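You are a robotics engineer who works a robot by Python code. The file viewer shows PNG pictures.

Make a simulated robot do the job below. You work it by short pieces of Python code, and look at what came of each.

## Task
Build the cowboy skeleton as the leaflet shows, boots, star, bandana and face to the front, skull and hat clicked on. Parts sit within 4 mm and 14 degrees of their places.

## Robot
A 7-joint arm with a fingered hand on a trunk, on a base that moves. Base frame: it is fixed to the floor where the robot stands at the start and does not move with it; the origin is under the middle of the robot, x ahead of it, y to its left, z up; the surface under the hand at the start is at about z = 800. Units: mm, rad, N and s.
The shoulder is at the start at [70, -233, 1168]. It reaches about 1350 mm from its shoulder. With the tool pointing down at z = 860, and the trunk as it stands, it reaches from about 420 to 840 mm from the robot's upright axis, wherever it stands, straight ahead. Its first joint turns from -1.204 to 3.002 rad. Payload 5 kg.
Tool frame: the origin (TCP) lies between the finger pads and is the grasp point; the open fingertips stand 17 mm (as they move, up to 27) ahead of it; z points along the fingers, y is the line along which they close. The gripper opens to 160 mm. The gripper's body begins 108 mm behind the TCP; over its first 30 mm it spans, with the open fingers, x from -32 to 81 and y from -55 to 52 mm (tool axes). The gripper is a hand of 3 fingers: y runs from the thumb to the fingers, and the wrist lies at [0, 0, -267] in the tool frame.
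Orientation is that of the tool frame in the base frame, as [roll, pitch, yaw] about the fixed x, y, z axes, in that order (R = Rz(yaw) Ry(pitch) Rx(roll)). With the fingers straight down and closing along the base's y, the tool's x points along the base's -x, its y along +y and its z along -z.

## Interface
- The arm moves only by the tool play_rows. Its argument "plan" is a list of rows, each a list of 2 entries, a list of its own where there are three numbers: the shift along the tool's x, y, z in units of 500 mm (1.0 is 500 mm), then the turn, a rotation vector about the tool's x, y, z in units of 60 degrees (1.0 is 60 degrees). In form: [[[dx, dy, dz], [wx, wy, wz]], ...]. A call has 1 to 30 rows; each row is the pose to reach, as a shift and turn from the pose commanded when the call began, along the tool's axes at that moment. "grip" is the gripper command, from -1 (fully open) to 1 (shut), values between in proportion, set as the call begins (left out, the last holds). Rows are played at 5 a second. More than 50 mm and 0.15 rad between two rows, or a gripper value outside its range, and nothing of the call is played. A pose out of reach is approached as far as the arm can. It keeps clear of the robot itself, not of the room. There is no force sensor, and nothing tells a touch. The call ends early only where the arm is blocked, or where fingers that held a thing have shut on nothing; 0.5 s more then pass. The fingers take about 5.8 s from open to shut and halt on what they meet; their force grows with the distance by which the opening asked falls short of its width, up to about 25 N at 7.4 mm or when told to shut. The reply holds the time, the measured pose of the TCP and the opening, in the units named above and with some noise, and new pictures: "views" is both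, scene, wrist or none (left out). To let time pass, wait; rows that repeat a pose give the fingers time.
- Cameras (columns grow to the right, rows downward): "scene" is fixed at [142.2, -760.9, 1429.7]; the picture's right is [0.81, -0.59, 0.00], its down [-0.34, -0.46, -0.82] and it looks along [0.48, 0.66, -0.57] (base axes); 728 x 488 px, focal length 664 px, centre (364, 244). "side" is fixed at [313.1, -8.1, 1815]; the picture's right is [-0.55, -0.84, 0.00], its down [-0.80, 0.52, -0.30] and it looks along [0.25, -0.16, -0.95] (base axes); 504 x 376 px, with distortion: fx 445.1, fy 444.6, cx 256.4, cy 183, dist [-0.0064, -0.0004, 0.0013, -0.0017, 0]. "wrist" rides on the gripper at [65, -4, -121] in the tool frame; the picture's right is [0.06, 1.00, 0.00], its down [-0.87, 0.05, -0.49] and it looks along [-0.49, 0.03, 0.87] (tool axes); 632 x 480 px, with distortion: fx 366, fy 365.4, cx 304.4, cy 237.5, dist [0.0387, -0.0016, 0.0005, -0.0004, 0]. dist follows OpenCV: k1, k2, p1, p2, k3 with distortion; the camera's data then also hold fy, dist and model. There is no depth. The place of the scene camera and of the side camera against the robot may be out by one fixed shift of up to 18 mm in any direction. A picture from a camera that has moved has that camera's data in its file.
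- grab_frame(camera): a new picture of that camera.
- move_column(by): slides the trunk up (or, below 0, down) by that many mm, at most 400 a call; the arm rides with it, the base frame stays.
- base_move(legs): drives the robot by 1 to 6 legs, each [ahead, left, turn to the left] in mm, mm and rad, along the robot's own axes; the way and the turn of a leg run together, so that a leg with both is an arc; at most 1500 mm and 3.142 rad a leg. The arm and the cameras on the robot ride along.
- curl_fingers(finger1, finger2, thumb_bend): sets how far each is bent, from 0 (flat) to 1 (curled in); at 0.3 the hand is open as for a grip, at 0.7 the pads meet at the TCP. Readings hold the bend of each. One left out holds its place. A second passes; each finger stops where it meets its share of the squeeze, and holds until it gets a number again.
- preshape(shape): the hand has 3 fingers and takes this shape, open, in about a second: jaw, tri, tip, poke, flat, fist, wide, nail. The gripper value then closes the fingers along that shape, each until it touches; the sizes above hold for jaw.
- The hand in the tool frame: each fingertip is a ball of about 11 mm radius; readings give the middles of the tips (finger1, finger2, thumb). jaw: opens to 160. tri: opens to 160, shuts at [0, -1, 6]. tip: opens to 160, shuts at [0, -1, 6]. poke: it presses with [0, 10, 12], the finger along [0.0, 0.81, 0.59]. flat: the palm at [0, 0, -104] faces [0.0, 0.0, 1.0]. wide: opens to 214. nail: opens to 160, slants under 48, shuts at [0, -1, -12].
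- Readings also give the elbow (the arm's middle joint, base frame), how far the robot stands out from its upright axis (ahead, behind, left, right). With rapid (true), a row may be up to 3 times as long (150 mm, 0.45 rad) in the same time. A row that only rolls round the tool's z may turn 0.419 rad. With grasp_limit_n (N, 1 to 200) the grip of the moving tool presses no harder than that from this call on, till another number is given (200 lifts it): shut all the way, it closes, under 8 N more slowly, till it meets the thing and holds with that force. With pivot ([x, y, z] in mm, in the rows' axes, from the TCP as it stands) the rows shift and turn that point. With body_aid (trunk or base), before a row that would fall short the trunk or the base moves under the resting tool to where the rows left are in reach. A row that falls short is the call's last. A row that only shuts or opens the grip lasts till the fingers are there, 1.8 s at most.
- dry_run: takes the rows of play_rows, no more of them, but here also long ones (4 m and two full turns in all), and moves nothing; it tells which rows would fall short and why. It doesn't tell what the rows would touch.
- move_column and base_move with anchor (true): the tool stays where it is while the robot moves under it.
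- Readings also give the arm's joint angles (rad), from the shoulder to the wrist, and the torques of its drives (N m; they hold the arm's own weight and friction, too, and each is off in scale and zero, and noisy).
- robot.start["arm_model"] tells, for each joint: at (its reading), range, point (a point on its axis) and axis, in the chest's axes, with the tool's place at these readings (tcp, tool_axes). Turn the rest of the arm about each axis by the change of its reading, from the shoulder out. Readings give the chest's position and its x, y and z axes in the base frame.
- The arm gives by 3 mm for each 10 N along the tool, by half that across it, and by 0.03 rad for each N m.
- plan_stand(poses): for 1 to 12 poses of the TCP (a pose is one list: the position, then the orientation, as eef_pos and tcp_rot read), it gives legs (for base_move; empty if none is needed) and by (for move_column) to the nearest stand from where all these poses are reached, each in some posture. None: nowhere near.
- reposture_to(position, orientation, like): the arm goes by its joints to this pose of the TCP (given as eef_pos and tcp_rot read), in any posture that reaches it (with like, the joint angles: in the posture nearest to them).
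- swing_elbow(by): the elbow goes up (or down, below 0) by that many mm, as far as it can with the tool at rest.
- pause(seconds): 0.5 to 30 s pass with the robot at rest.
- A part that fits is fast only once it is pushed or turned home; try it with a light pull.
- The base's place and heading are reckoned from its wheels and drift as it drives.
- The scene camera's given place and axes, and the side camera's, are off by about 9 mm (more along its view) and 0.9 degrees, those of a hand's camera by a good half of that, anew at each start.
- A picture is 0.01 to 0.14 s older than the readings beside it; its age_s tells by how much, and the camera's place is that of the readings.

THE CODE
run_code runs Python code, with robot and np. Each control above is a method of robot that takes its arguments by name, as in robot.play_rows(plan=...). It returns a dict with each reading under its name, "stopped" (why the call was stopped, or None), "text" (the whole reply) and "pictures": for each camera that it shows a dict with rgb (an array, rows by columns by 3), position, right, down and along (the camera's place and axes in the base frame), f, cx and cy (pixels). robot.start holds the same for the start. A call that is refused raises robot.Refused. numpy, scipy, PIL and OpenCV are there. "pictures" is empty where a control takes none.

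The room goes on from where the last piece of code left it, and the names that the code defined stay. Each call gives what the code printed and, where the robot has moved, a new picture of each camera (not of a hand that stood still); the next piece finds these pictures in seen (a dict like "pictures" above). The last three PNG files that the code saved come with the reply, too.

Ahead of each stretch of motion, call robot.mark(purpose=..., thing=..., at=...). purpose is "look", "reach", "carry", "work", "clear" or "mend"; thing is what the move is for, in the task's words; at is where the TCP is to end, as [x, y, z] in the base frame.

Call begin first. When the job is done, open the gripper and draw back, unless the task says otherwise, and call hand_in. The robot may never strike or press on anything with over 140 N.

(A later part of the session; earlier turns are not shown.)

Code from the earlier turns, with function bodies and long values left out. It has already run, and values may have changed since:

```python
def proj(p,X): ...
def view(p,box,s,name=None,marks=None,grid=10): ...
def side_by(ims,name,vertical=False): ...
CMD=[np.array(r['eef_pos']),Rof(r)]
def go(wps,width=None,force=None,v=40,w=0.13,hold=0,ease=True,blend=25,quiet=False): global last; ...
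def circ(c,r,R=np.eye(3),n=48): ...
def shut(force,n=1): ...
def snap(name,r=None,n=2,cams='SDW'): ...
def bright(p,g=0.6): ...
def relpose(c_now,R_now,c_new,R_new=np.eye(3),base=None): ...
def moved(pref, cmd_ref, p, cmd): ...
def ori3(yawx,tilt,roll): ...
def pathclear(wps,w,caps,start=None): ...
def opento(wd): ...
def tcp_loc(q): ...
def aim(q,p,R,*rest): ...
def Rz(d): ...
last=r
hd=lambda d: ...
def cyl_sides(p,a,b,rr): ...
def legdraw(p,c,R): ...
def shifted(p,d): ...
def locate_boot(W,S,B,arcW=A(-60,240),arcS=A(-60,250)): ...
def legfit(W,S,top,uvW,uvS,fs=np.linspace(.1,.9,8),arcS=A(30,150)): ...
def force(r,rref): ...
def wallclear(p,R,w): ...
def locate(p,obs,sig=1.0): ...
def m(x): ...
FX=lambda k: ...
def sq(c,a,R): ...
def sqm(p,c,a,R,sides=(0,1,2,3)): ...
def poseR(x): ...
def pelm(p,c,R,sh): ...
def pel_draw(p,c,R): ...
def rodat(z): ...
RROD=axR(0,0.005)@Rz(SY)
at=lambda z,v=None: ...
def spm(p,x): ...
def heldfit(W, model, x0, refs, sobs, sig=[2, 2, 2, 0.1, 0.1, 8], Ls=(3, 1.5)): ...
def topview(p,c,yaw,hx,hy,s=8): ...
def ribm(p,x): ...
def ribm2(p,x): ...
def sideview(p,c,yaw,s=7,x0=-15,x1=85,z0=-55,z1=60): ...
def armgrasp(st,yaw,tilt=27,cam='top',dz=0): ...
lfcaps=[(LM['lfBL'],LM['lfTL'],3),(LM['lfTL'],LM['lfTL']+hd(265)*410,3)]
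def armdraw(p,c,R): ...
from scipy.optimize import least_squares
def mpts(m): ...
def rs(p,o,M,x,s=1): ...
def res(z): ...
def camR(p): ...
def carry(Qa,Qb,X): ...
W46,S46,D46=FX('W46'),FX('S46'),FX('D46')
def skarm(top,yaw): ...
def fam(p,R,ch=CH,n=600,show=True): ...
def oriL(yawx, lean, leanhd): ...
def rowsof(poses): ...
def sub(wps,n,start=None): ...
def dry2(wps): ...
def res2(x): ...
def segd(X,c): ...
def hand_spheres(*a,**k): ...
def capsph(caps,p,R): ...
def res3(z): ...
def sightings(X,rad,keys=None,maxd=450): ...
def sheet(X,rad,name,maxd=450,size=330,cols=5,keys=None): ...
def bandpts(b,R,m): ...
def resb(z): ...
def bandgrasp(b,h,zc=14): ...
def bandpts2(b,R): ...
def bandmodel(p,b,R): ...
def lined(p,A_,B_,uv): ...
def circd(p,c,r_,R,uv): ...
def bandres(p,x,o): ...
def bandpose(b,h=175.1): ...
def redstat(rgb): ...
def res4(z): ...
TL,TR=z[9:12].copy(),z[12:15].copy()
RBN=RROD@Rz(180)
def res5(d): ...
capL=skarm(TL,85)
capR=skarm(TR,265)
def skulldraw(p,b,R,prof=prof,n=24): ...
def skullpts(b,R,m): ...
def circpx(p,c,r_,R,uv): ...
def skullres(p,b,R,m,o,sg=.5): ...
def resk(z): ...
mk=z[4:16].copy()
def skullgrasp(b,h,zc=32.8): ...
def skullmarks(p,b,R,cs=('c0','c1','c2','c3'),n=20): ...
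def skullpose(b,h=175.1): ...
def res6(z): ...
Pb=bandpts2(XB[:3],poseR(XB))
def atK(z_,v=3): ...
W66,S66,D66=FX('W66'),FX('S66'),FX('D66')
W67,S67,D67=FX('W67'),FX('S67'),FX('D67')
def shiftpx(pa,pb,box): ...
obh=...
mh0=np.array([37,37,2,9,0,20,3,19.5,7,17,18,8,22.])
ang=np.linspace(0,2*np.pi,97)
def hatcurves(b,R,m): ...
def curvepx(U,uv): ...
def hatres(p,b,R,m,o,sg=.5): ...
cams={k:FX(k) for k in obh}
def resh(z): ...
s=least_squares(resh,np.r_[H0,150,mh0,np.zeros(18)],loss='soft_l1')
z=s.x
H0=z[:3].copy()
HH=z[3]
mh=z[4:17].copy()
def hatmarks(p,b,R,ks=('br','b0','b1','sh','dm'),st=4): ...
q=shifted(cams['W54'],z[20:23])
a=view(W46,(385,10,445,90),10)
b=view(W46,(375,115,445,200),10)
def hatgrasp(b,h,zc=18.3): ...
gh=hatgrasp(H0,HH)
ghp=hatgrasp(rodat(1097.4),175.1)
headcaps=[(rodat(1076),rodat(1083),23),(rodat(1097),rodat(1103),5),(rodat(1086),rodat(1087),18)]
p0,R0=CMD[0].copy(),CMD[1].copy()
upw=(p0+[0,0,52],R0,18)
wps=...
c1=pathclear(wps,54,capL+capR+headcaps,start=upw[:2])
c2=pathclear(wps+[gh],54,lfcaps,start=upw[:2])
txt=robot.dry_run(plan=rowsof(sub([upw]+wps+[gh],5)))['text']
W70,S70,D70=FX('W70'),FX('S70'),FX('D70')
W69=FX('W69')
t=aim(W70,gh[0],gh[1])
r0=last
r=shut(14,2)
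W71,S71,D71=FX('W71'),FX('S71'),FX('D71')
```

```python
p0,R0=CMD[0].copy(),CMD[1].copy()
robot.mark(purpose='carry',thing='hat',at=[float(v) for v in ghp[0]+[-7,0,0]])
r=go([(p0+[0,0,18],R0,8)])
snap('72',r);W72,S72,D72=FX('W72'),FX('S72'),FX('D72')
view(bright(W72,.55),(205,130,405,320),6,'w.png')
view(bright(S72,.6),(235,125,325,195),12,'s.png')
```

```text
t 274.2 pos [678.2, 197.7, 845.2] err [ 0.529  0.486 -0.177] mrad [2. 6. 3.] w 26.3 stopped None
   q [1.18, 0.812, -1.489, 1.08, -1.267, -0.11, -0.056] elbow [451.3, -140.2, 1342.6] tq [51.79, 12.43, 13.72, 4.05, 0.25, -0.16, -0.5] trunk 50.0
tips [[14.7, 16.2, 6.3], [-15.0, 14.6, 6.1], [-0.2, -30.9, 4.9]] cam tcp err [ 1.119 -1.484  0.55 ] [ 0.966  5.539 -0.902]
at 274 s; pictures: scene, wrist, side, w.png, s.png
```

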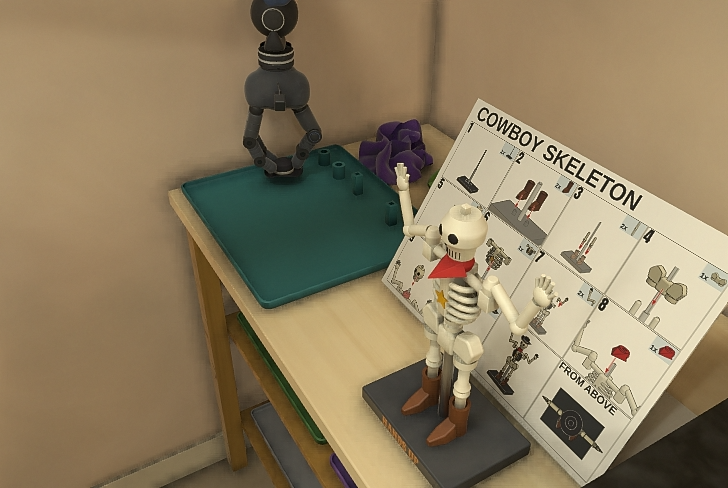

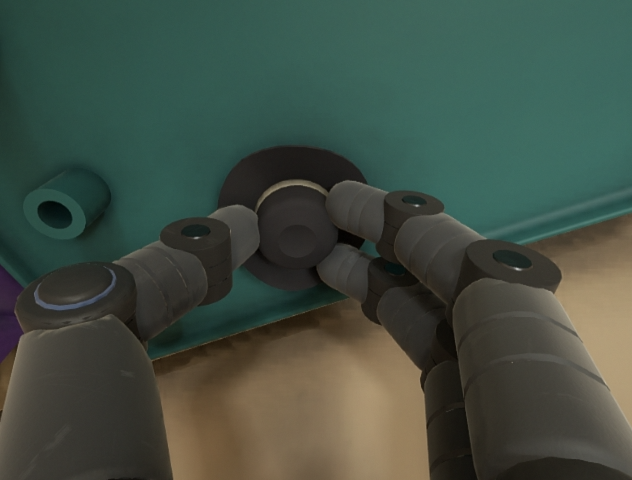

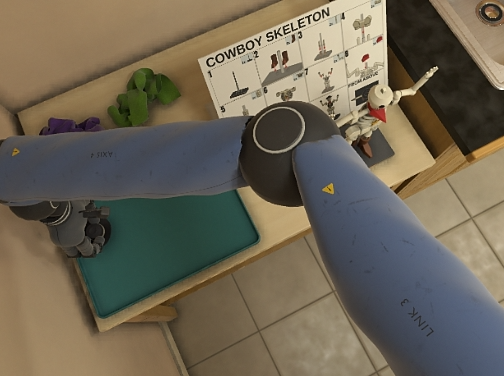

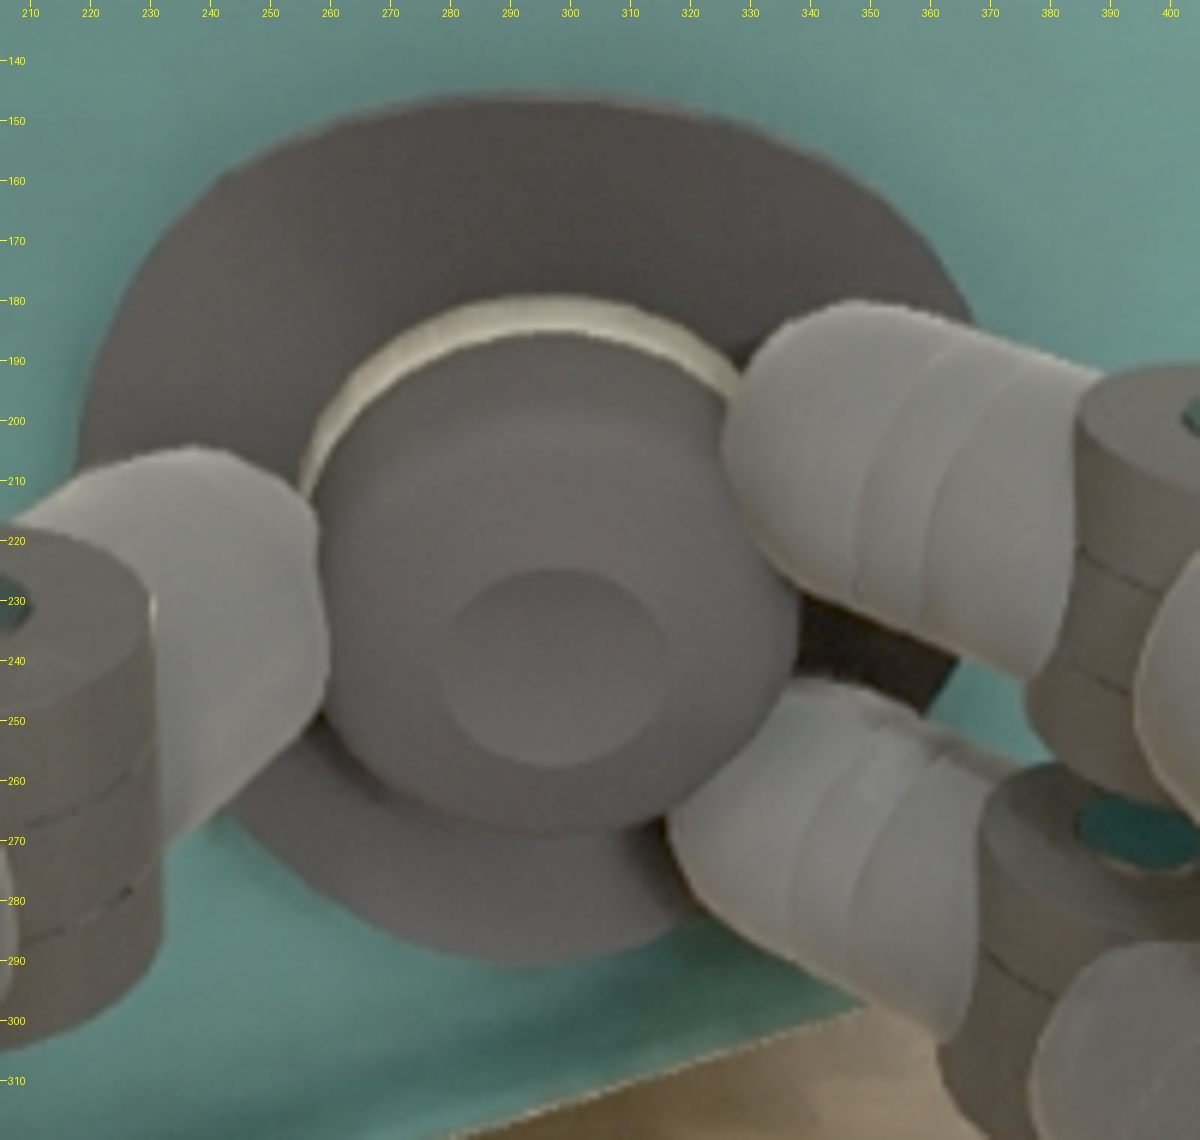

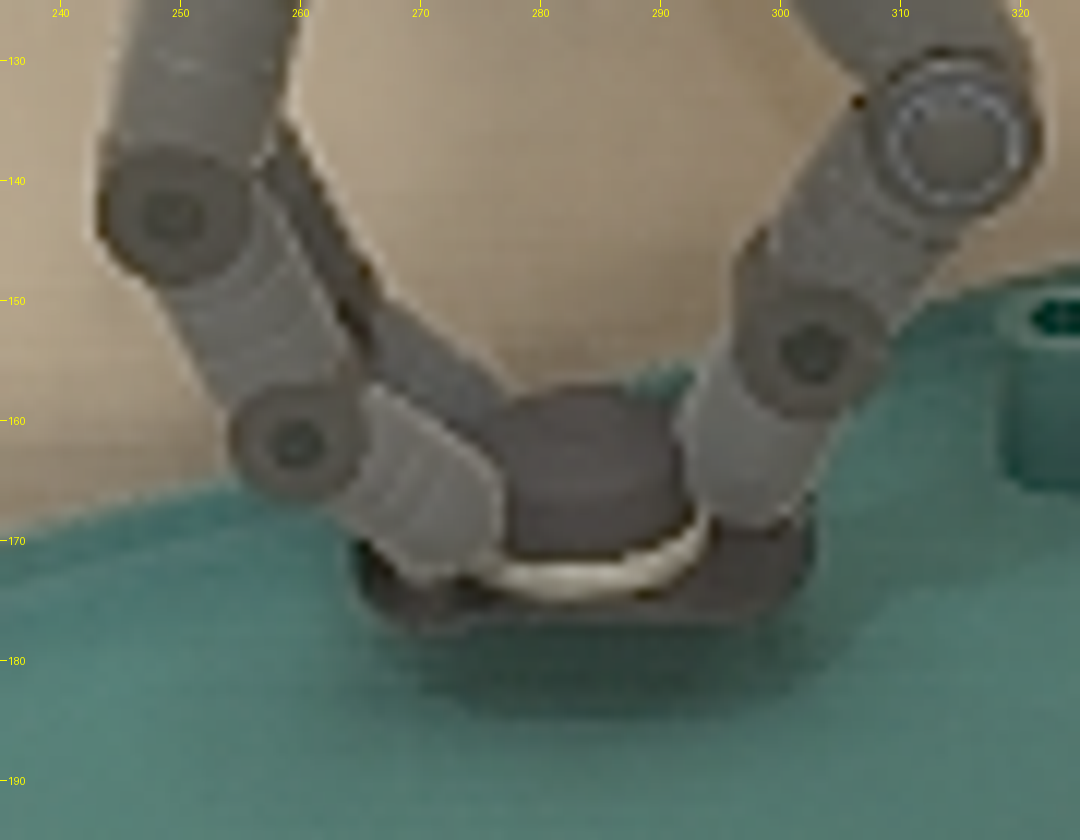

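```python
o72=dict(br=[(295,144.7),(265,150.5),(240,160.5),(225,179),(217.5,205),(325,149),(350,160.5),(366,180),(245,267),(265,283),(293,291.2),(318,284.5)],b0=[(297,178.5),(275,184),(260,197),(255,210),(318,183.5)],b1=[(297,185.3),(277,190),(262,204),(318,190.5)],dm=[(297,224.4),(316.3,241),(297,257.5),(278,241)],sh=[(298,269.3),(338.3,235),(268,261)])
s=least_squares(lambda x:hatres(W72,x[:3],poseR(x),mh,o72)+list(x[3:5]/.02)+[(x[5]-HH)/3],np.r_[H0+[5,-3,18],0,0,HH],loss='soft_l1');x=s.x;print(x,np.round(s.fun,1))
pt,Rt=tcp_loc(W72);offH=Rt.T@(x[:3]-pt);RtH=Rt.T@poseR(x);print(offH)
SKT=rodat(1097.6)
def hatpose(b,h=175.1):
    R=Rz(h)@RtH.T;return (b-R@offH,R)
EXTRA=[list(Rt.T@(v-pt))+[2.5] for v in hatcurves(x[:3],poseR(x),mh)['br'][::4]]+[list(Rt.T@(v-pt))+[4] for r_ in (0.1,8,16,24) for v in circ(x[:3]+[0,0,4],r_,n=12)]
hov=hatpose(SKT+[-1,1,23]);endh=hatpose(SKT)
p0,R0=CMD[0].copy(),CMD[1].copy()
cw=[(p0+[-4,-15,60],R0,24),(np.array([650,-80,1050.]),oriL(250,9,250)),(np.array([605,-300,1160.]),oriL(260,9,250)),(hov[0]+[10,16,12],hov[1],25),(hov[0],hov[1],12)]
c1=pathclear(cw,30,capL+capR);c2=pathclear(cw,30,headcaps);c3=pathclear(cw,30,lfcaps);print(c1,c2,c3)
txt=robot.dry_run(plan=rowsof(sub(cw+[endh],5)))['text'];print(txt)
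assert txt.startswith('every') and c1[0]>15 and c2[0]>10 and c3[0]>15
robot.mark(purpose='carry',thing='hat',at=[float(v) for v in endh[0]])
r0=go(cw)
snap('73',r0);W73,S73,D73=FX('W73'),FX('S73'),FX('D73')
view(bright(W73,.7),(200,50,420,320),5,'w.png',marks=sum(o72.values(),[])+[proj(W73,TR)])
view(bright(S73,.7),(405,140,535,280),9,'s.png',marks=hatmarks(S73,SKT+[0,0,23],RBN,('br','dm')))
view(bright(D73,.7),(340,30,440,130),10,'d.png',marks=hatmarks(D73,SKT+[0,0,23],RBN,('br',)))
```

```text
[683.09  193.809 821.551  -0.012  -0.009 148.626] [-0.1 -4.   1.2  1.1  0.6 -0.9 -0.4 -0.5 -0.4  0.3  0.7 -0.2  1.1  0.2 -0.3 -2.   1.4  0.2 -0.1 -1.4  0.7  0.3 -0.2 -0.1  0.2 -0.5  0.4  0.9 -0.6 -0.5 -0.4]
[ 0.108 -6.275 23.803]
(35.0, 3, array([-0.667, 29.996, 23.751,  2.5  ]), array([ 592.145, -319.848, 1159.298])) (12.6, 1, array([ 0.182, -6.216, 19.803,  4.   ]), array([ 534.293, -409.731, 1144.684])) (90.4, 0, array([ 10.387, -40.933,  20.341,   2.5  ]), array([ 644.285, -107.941, 1063.971]))
every row is in reach
fingertips at the last pose, as now bent (base frame): [[519.0, -425.0, 1116.0], [522.0, -395.0, 1116.0], [568.0, -413.0, 1115.0]]
t 279.7 pos [534.4, -410.6, 1144.5] err [ 0.107 -0.869 -0.184] mrad [-4.  2.  1.] w 26.0 stopped None
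   q [0.709, 1.99, -1.089, 1.82, -1.208, 0.253, -0.803] elbow [185.7, -587.7, 1662.2] tq [4.13, 39.97, 15.54, -1.31, 0.34, -0.29, -0.45] trunk 50.0
tips [[14.7, 16.2, 6.3], [-15.0, 14.6, 6.1], [-0.2, -30.9, 4.9]] cam tcp err [-0.272 -0.919 -1.262] [-2.415  1.288 -2.516]
at 280 s; pictures: scene, wrist, side, w.png, s.png, d.png
```

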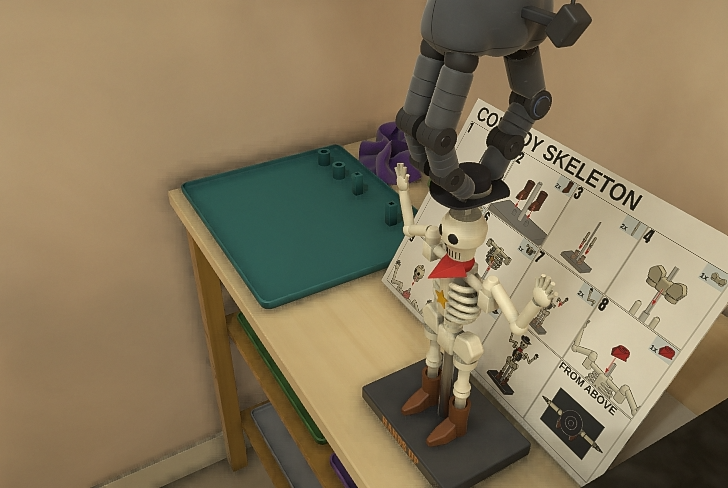

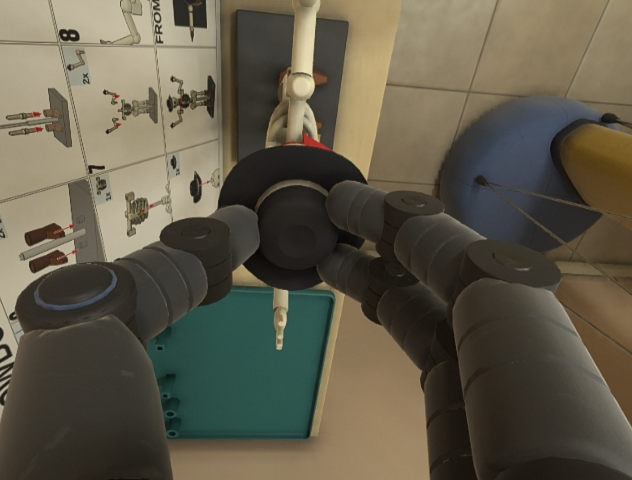

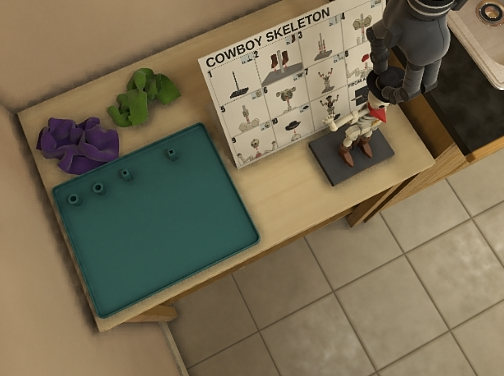

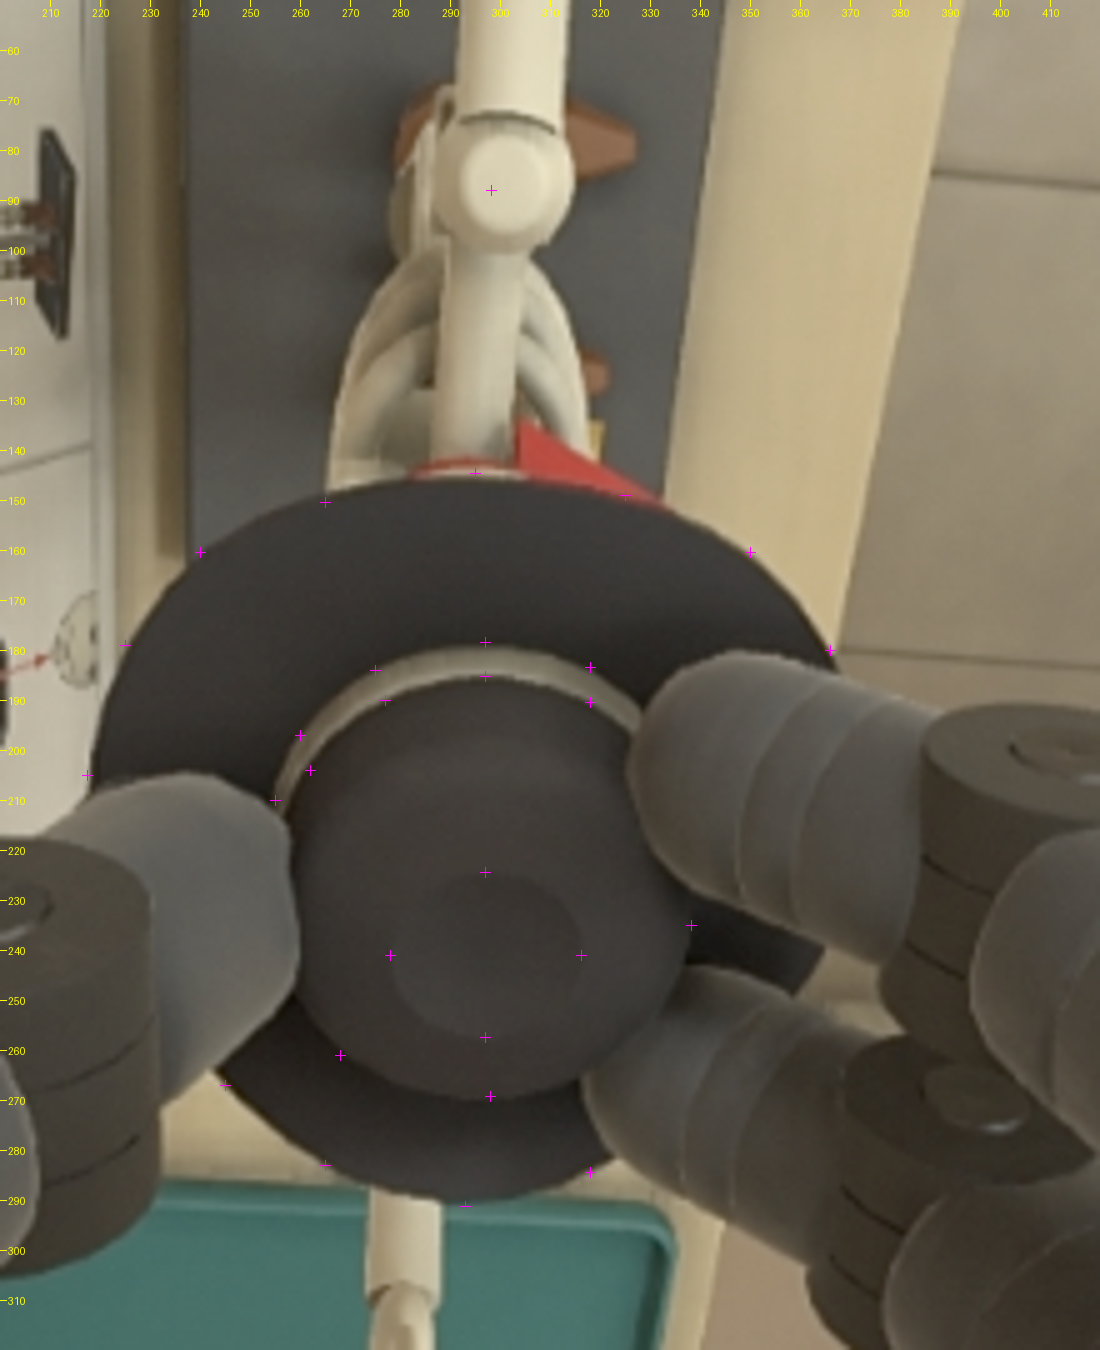

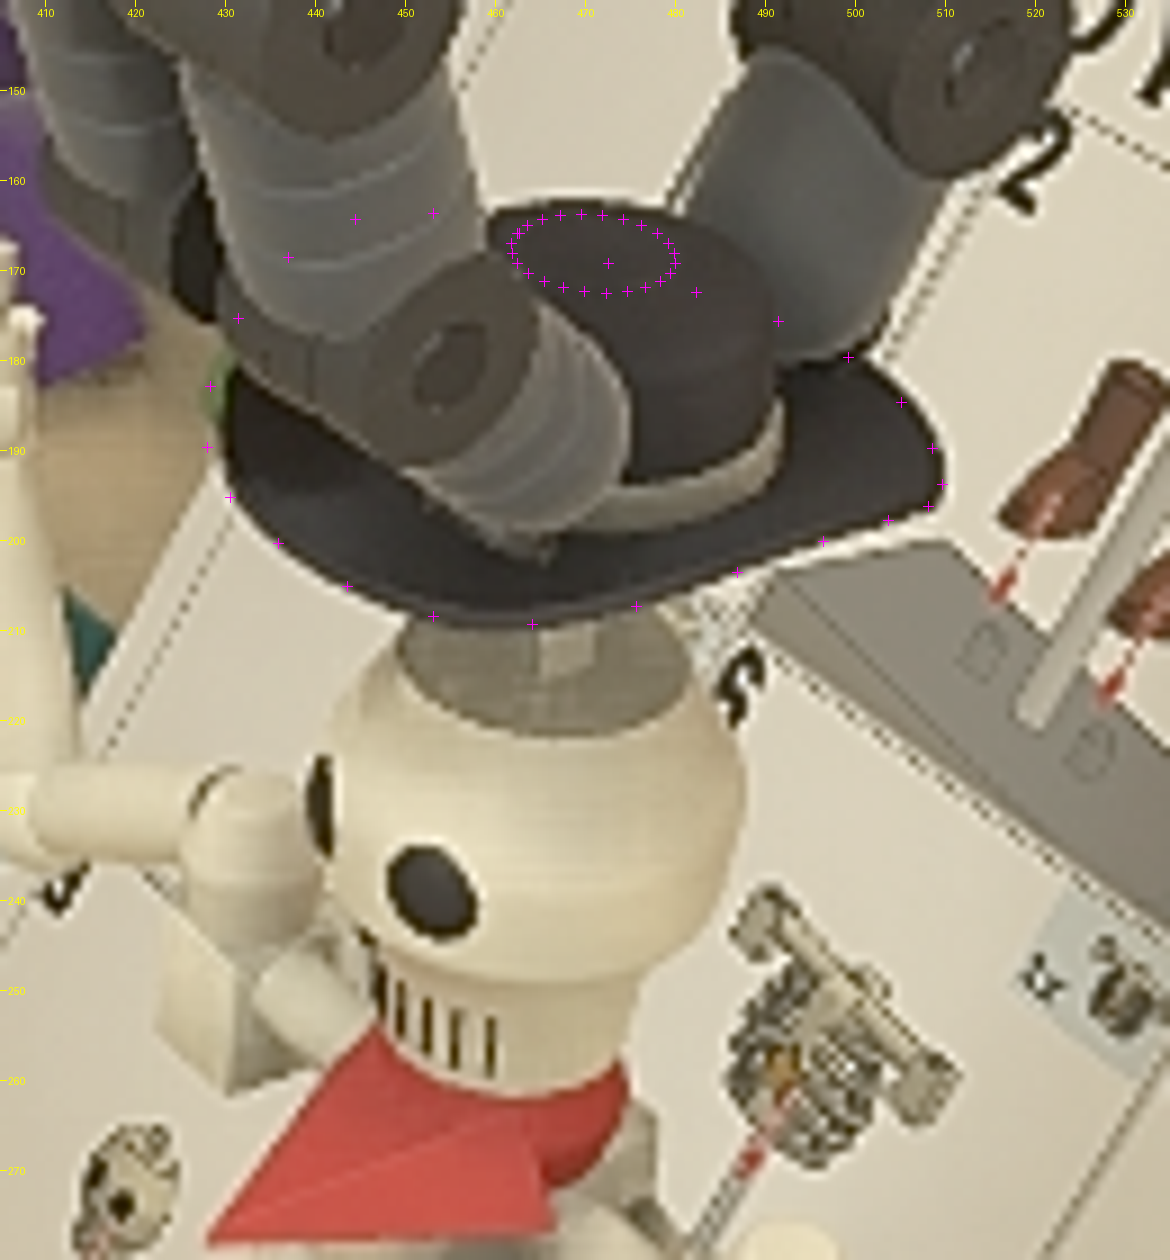

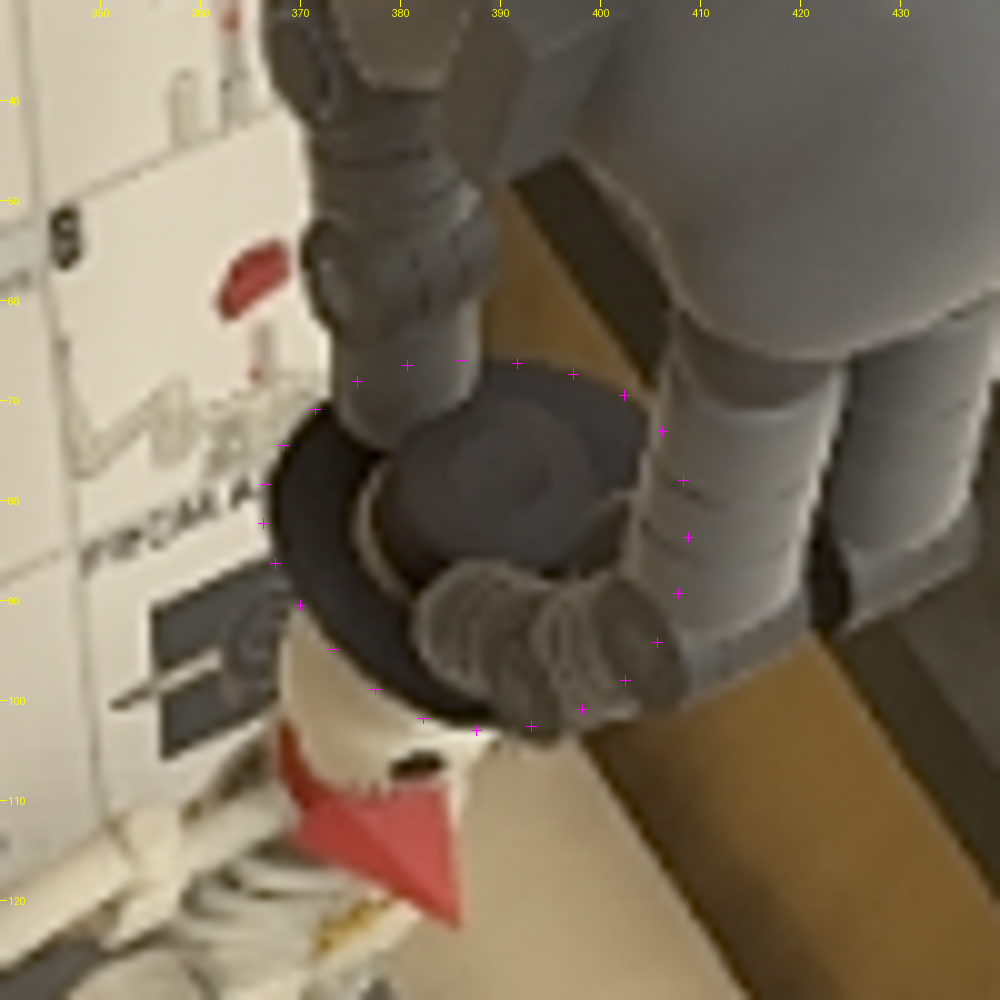

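```python
o69=dict(c3=[(279,194),(337.8,193),(309,221.3),(308,167.5)],c1=[(308,140.5),(290,144.7)],c2=[(347,180)],peg=(309.7,202.6),eL=(336,156))
s70=dict(c3=[(466,222),(449.3,212),(454,218.8),(478,219.7)],c2=[(488,228)],c0=[(463,262.2),(454,260),(471,260)],c1=[(464,249.3)],eL=(453,239.3),eR=(440.7,229.7),peg=(466.2,205.8))
s73=dict(br=[(429.8,188),(432,196.3),(440,203),(452,208.3),(464,209.6),(476,207.5),(490,202.6),(503,197.8),(510,192),(506,183.5)],b0=[(472,199.3),(484,197),(492,189)],b1=[(476,194),(486,191.3)],sh=[(491.5,179)])
d73=dict(br=[(366.5,80),(370,90),(377,98.3),(386,102.6),(391,65.8),(400,68),(370,71.5)],b0=[(375.2,82)])
o73={k:[(u,v) for u,v in o72[k]] for k in o72};o73['br'][1]=(265,148.5)
def res7(z):
    x=z[:6];q=shifted(W73,z[6:9]);xk=z[9:15];q2=shifted(W69,z[15:18]);T=z[18:21];R=poseR(x);Rk=poseR(xk)
    r=hatres(q,x[:3],R,mh,o73)+hatres(S73,x[:3],R,mh,s73)+hatres(D73,x[:3],R,mh,d73)+list(z[6:9]/1.5)+list(z[15:18]/1.5)+list((T-TR)/.7)
    r+=skullres(q2,xk[:3],Rk,mk,o69)+skullres(S70,xk[:3],Rk,mk,s70)+skullres(q,xk[:3],Rk,mk,dict(c1=[(296,143.3)]))+list((xk[:3]-rodat(1050.7))/[.3,.3,.6])+list((Rk[:2,2]-RROD[:2,2])/.005)
    r+=list((proj(q,T)-[300.3,86.3])/.5)+list((proj(q2,T)-[278.3,86.8])/.5)+list((proj(q,Pb['cl'])-[304,133.3])/.7)+list((proj(q2,Pb['cl'])-[302.7,128.2])/.7)+list((proj(q2,Pb['tip'])-[361.8,136.4])/.7)
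    return r
s=least_squares(res7,np.r_[SKT+[0,0,23],0,0,175,0,0,0,rodat(1050.7),0,0,175,0,0,0,TR],loss='soft_l1');z=s.x
Rk=poseR(z[9:15]);SKT2=z[9:12]+Rk[:,2]*mk[6];print('skull top',SKT2,SKT2-SKT,z[12:15])
print('hat',z[:3]-SKT2,z[3:6],z[6:9]);print(np.round(s.fun,1));print(np.sqrt(np.diag(np.linalg.inv(s.jac.T@s.jac)))[:6])
cH=z[:3].copy();RH=poseR(z[:6]);Q73=shifted(W73,z[6:9]);TR2=z[18:21].copy()
```

```text
skull top [ 540.334 -410.797 1097.282] [-0.038  0.319 -0.318] [ -0.006   0.005 174.406]
hat [ 0.548 -0.44  23.716] [ -0.001  -0.011 175.97 ] [ 1.51  -0.135  1.179]
[-0.4 -0.1  1.2  0.7 -0.2 -1.6 -0.7 -0.1 -0.9  0.2  0.5 -0.3  0.9 -0.  -0.5 -2.4  1.2 -0.1 -0.3 -1.5  0.4  0.1 -0.6  0.1  0.6 -0.3  0.2  1.  -2.8 -0.2  0.1
  0.3  0.3  0.2  0.4  0.5 -0.6  0.7  0.4 -0.2  1.  -1.3 -0.6  2.9 -0.5 -0.2  0.  -0.1 -0.  -0.2  0.6  1.1  1.  -0.1  0.8 -0.4  0.5 -0.4  0.1 -1.  -0.3  0.1
  0.5  0.7 -0.6  0.7  0.1 -1.8 -0.7 -0.2  0.1  0.2 -0.2 -0.6  0.  -0.5 -0.6  0.9 -0.1  0.6 -0.1 -0.1  0.4  0.5  0.3  0.2 -1.   0.2  0.1  0.2 -0.1 -0.   1.1
  0.8  0.5 -0.8  0.1  0.4  0.1  0.7  0.4  0.4  0.4]
[0.278 0.236 0.278 0.007 0.008 1.159]
at 280 s; pictures: none, as the robot has not moved
```

```python
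baseH=[CMD[0].copy(),CMD[1].copy()];RHN=RROD@Rz(179.8)
def atH(h,v=3,c=(0,0)): 
    t=relpose(cH,RH,SKT2+[c[0],c[1],h],RHN,baseH);return (t[0],t[1],v)
r0=go([atH(11,7)])
snap('74',r0);W74,S74,D74=FX('W74'),FX('S74'),FX('D74')
Qm=moved(Q73,W73['cmd'],W74,CMD)
view(bright(W74,.7),(230,60,380,200),7,'w.png',marks=o73['br']+o73['b1']+[proj(Qm,TR2),proj(Qm,Pb['cl'])])
view(bright(S74,.7),(415,160,525,250),11,'s.png',marks=hatmarks(S74,SKT2+[0,0,11],RHN,('br','b0')))
view(bright(D74,.7),(355,60,415,120),16,'d.png',marks=hatmarks(D74,SKT2+[0,0,11],RHN,('br','b0')))
```

```text
t 280.5 pos [536.0, -410.0, 1132.2] err [ 1.857 -0.805  0.131] mrad [5. 2. 5.] w 26.0 stopped None
   q [0.705, 1.976, -1.103, 1.806, -1.197, 0.26, -0.794] elbow [191.8, -584.6, 1658.6] tq [3.95, 40.84, 15.41, -1.06, 0.3, -0.33, -0.44] trunk 50.0
tips [[14.7, 16.2, 6.3], [-15.0, 14.6, 6.1], [-0.2, -30.9, 4.9]] cam tcp err [ 0.905 -0.696  0.609] [ 4.114 -1.374  4.503]
at 281 s; pictures: scene, wrist, side, w.png, s.png, d.png
```

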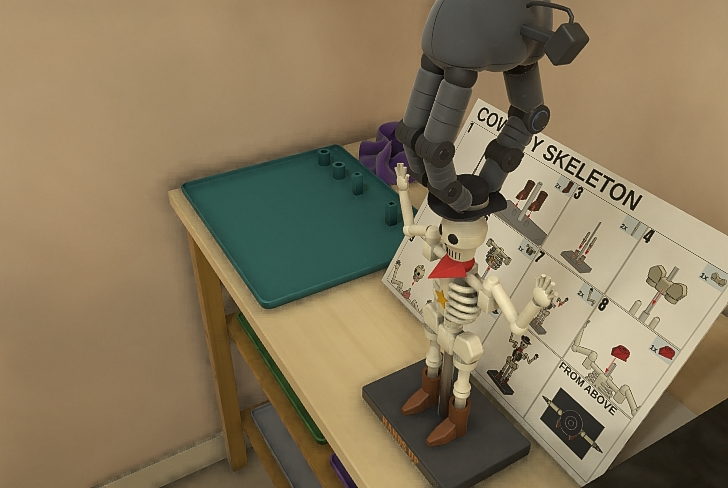

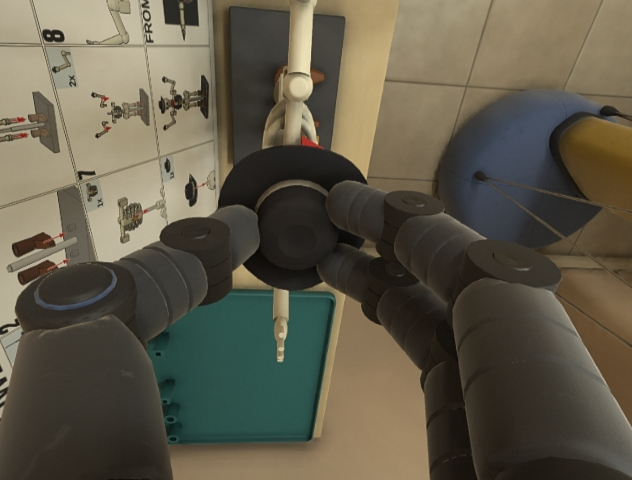

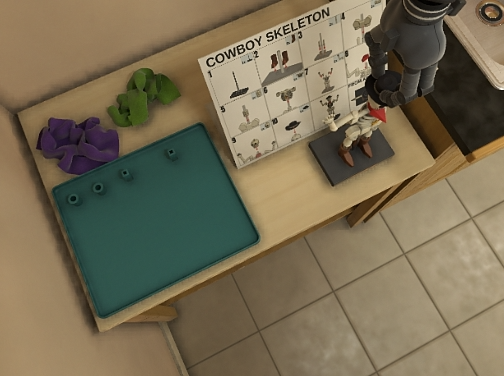

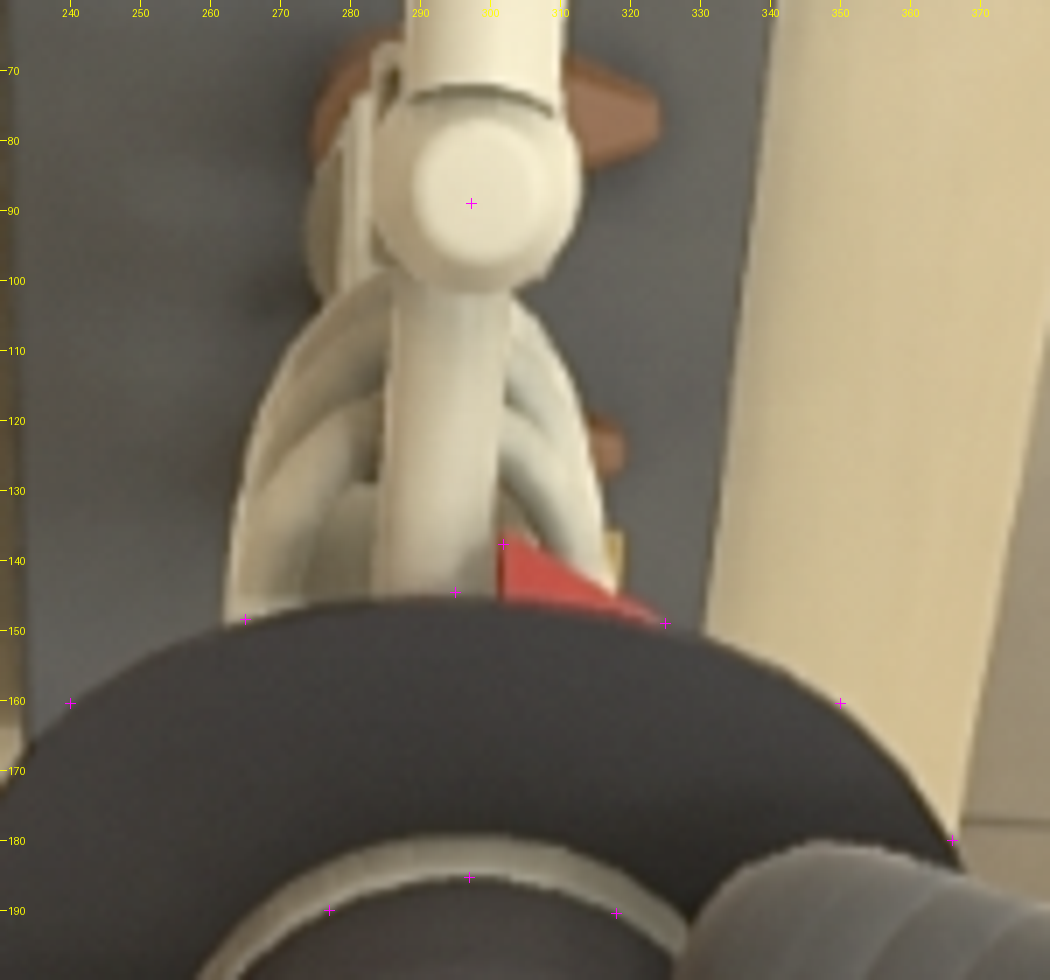

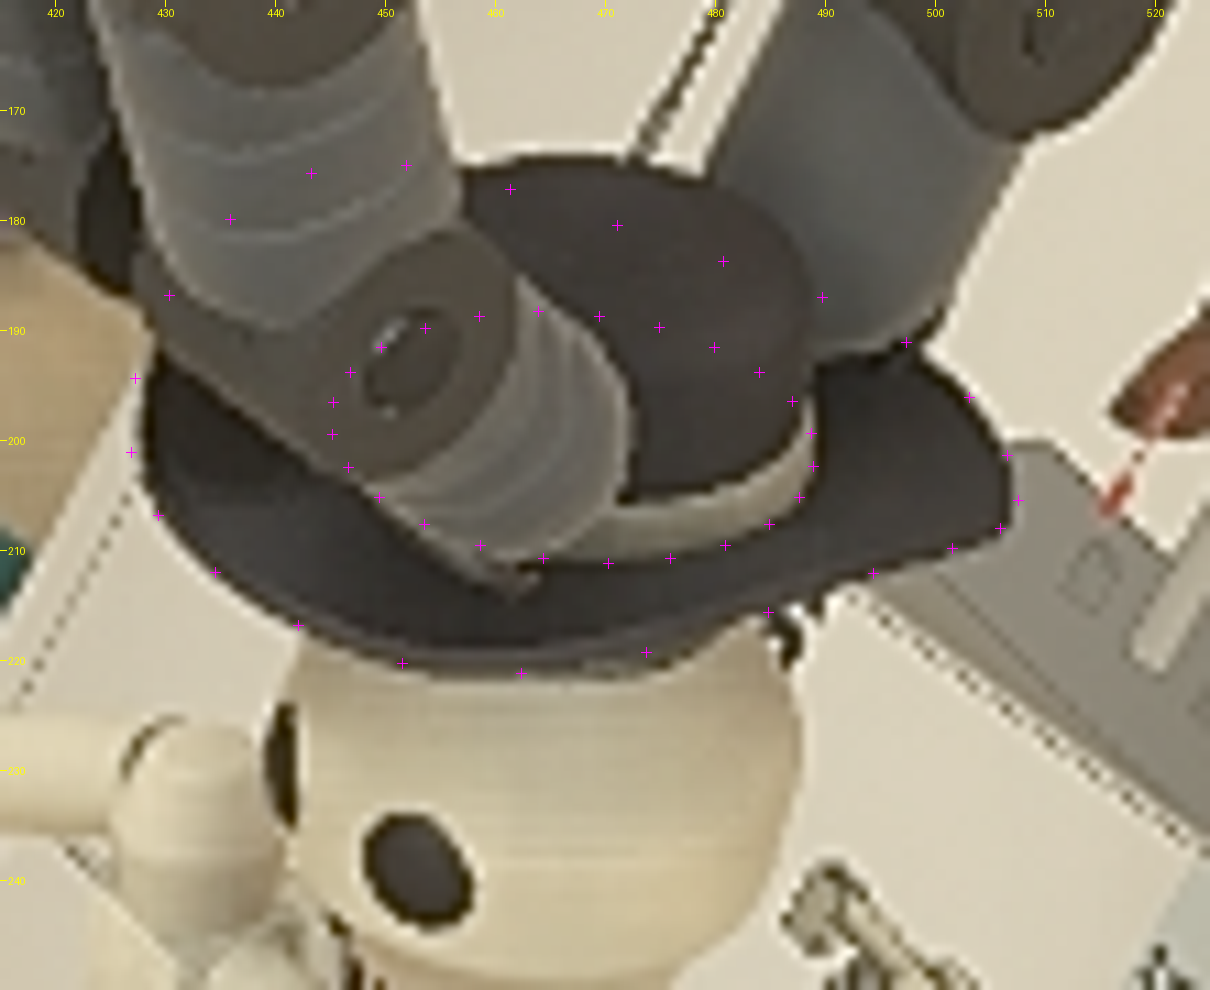

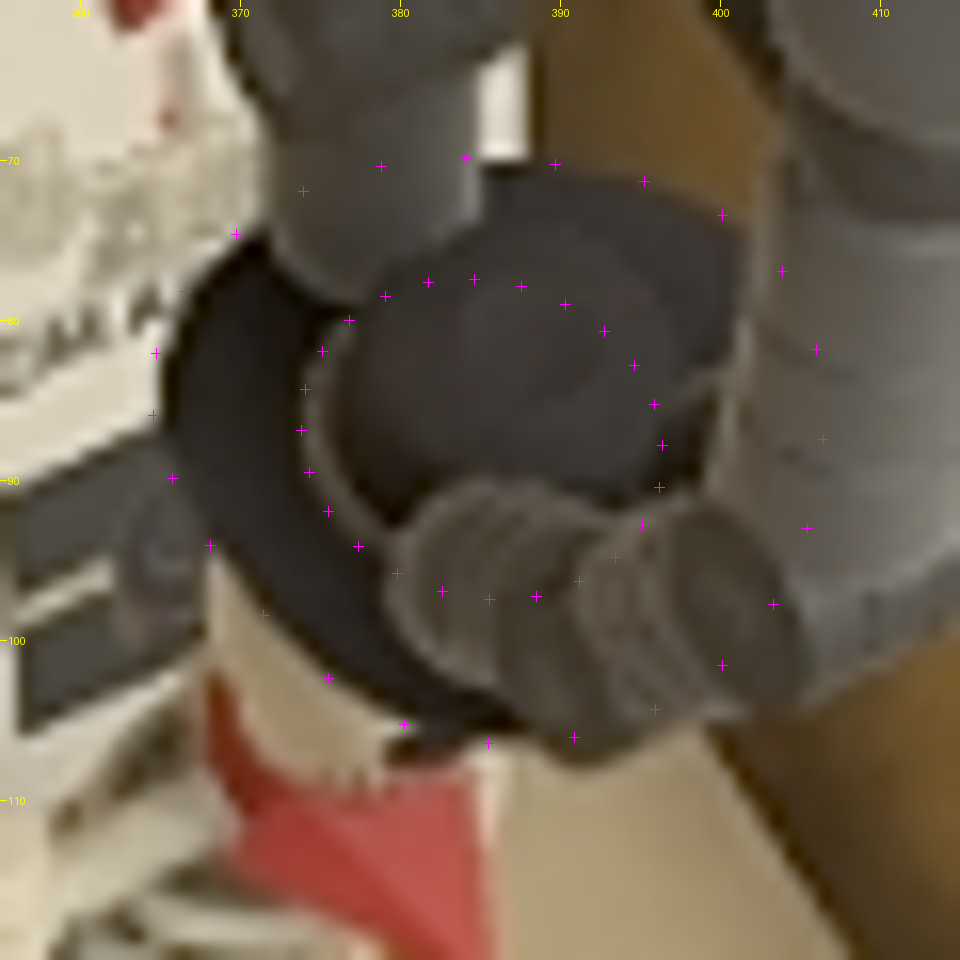

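```python
r1=go([atH(3.5,2.5)]);f1=force(r1,r0);print(f1)
snap('75',r1);S75=FX('S75')
if f1[2]<5:
    robot.mark(purpose='work',thing='hat',at=[float(v) for v in atH(0)[0]])
    r2=go([atH(-5,2.5)]);print(force(r2,r1),force(r2,r0))
snap('76',last);W76,S76,D76=FX('W76'),FX('S76'),FX('D76')
Qm=moved(Q73,W73['cmd'],W76,CMD)
view(bright(W76,.7),(200,60,400,310),5,'w.png',marks=sum(o73.values(),[])+[proj(Qm,TR2),proj(Qm,Pb['cl'])])
view(bright(S76,.7),(415,170,525,270),11,'s.png',marks=hatmarks(S76,SKT2,RHN,('br','b0')))
view(bright(D76,.7),(355,60,415,120),16,'d.png',marks=hatmarks(D76,SKT2,RHN,('br','b0')))
```

```text
t 281.4 pos [534.9, -408.2, 1123.7] err [ 0.757  0.995 -0.869] mrad [5. 2. 5.] w 26.0 stopped None
   q [0.703, 1.97, -1.114, 1.806, -1.185, 0.253, -0.792] elbow [195.0, -582.2, 1655.8] tq [3.5, 40.37, 15.62, -1.57, 0.32, -0.16, -0.39] trunk 50.0
[ 0.227 -0.387 -0.177]
tips [[14.7, 16.2, 6.3], [-15.0, 14.6, 6.1], [-0.2, -30.9, 4.9]] cam tcp err [-1.104 -0.123 -0.404] [ 3.837 -0.571  4.723]
t 282.8 pos [536.7, -409.7, 1120.3] err [ 2.557 -0.505  4.231] mrad [ 4. -4.  3.] w 26.7 stopped None
   q [0.702, 1.965, -1.122, 1.801, -1.175, 0.248, -0.792] elbow [194.0, -583.8, 1650.2] tq [0.84, 33.64, 11.43, -0.93, 1.47, -0.71, -0.5] trunk 50.0
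[-3.089 -0.577 13.874] [-2.863 -0.962 13.702]
tips [[14.7, 16.2, 6.3], [-15.0, 14.6, 6.1], [-0.5, -30.4, 3.6]] cam tcp err [ 1.183 -0.569  4.01 ] [ 4.262 -4.195  2.454]
at 283 s; pictures: scene, wrist, side, w.png, s.png, d.png
```

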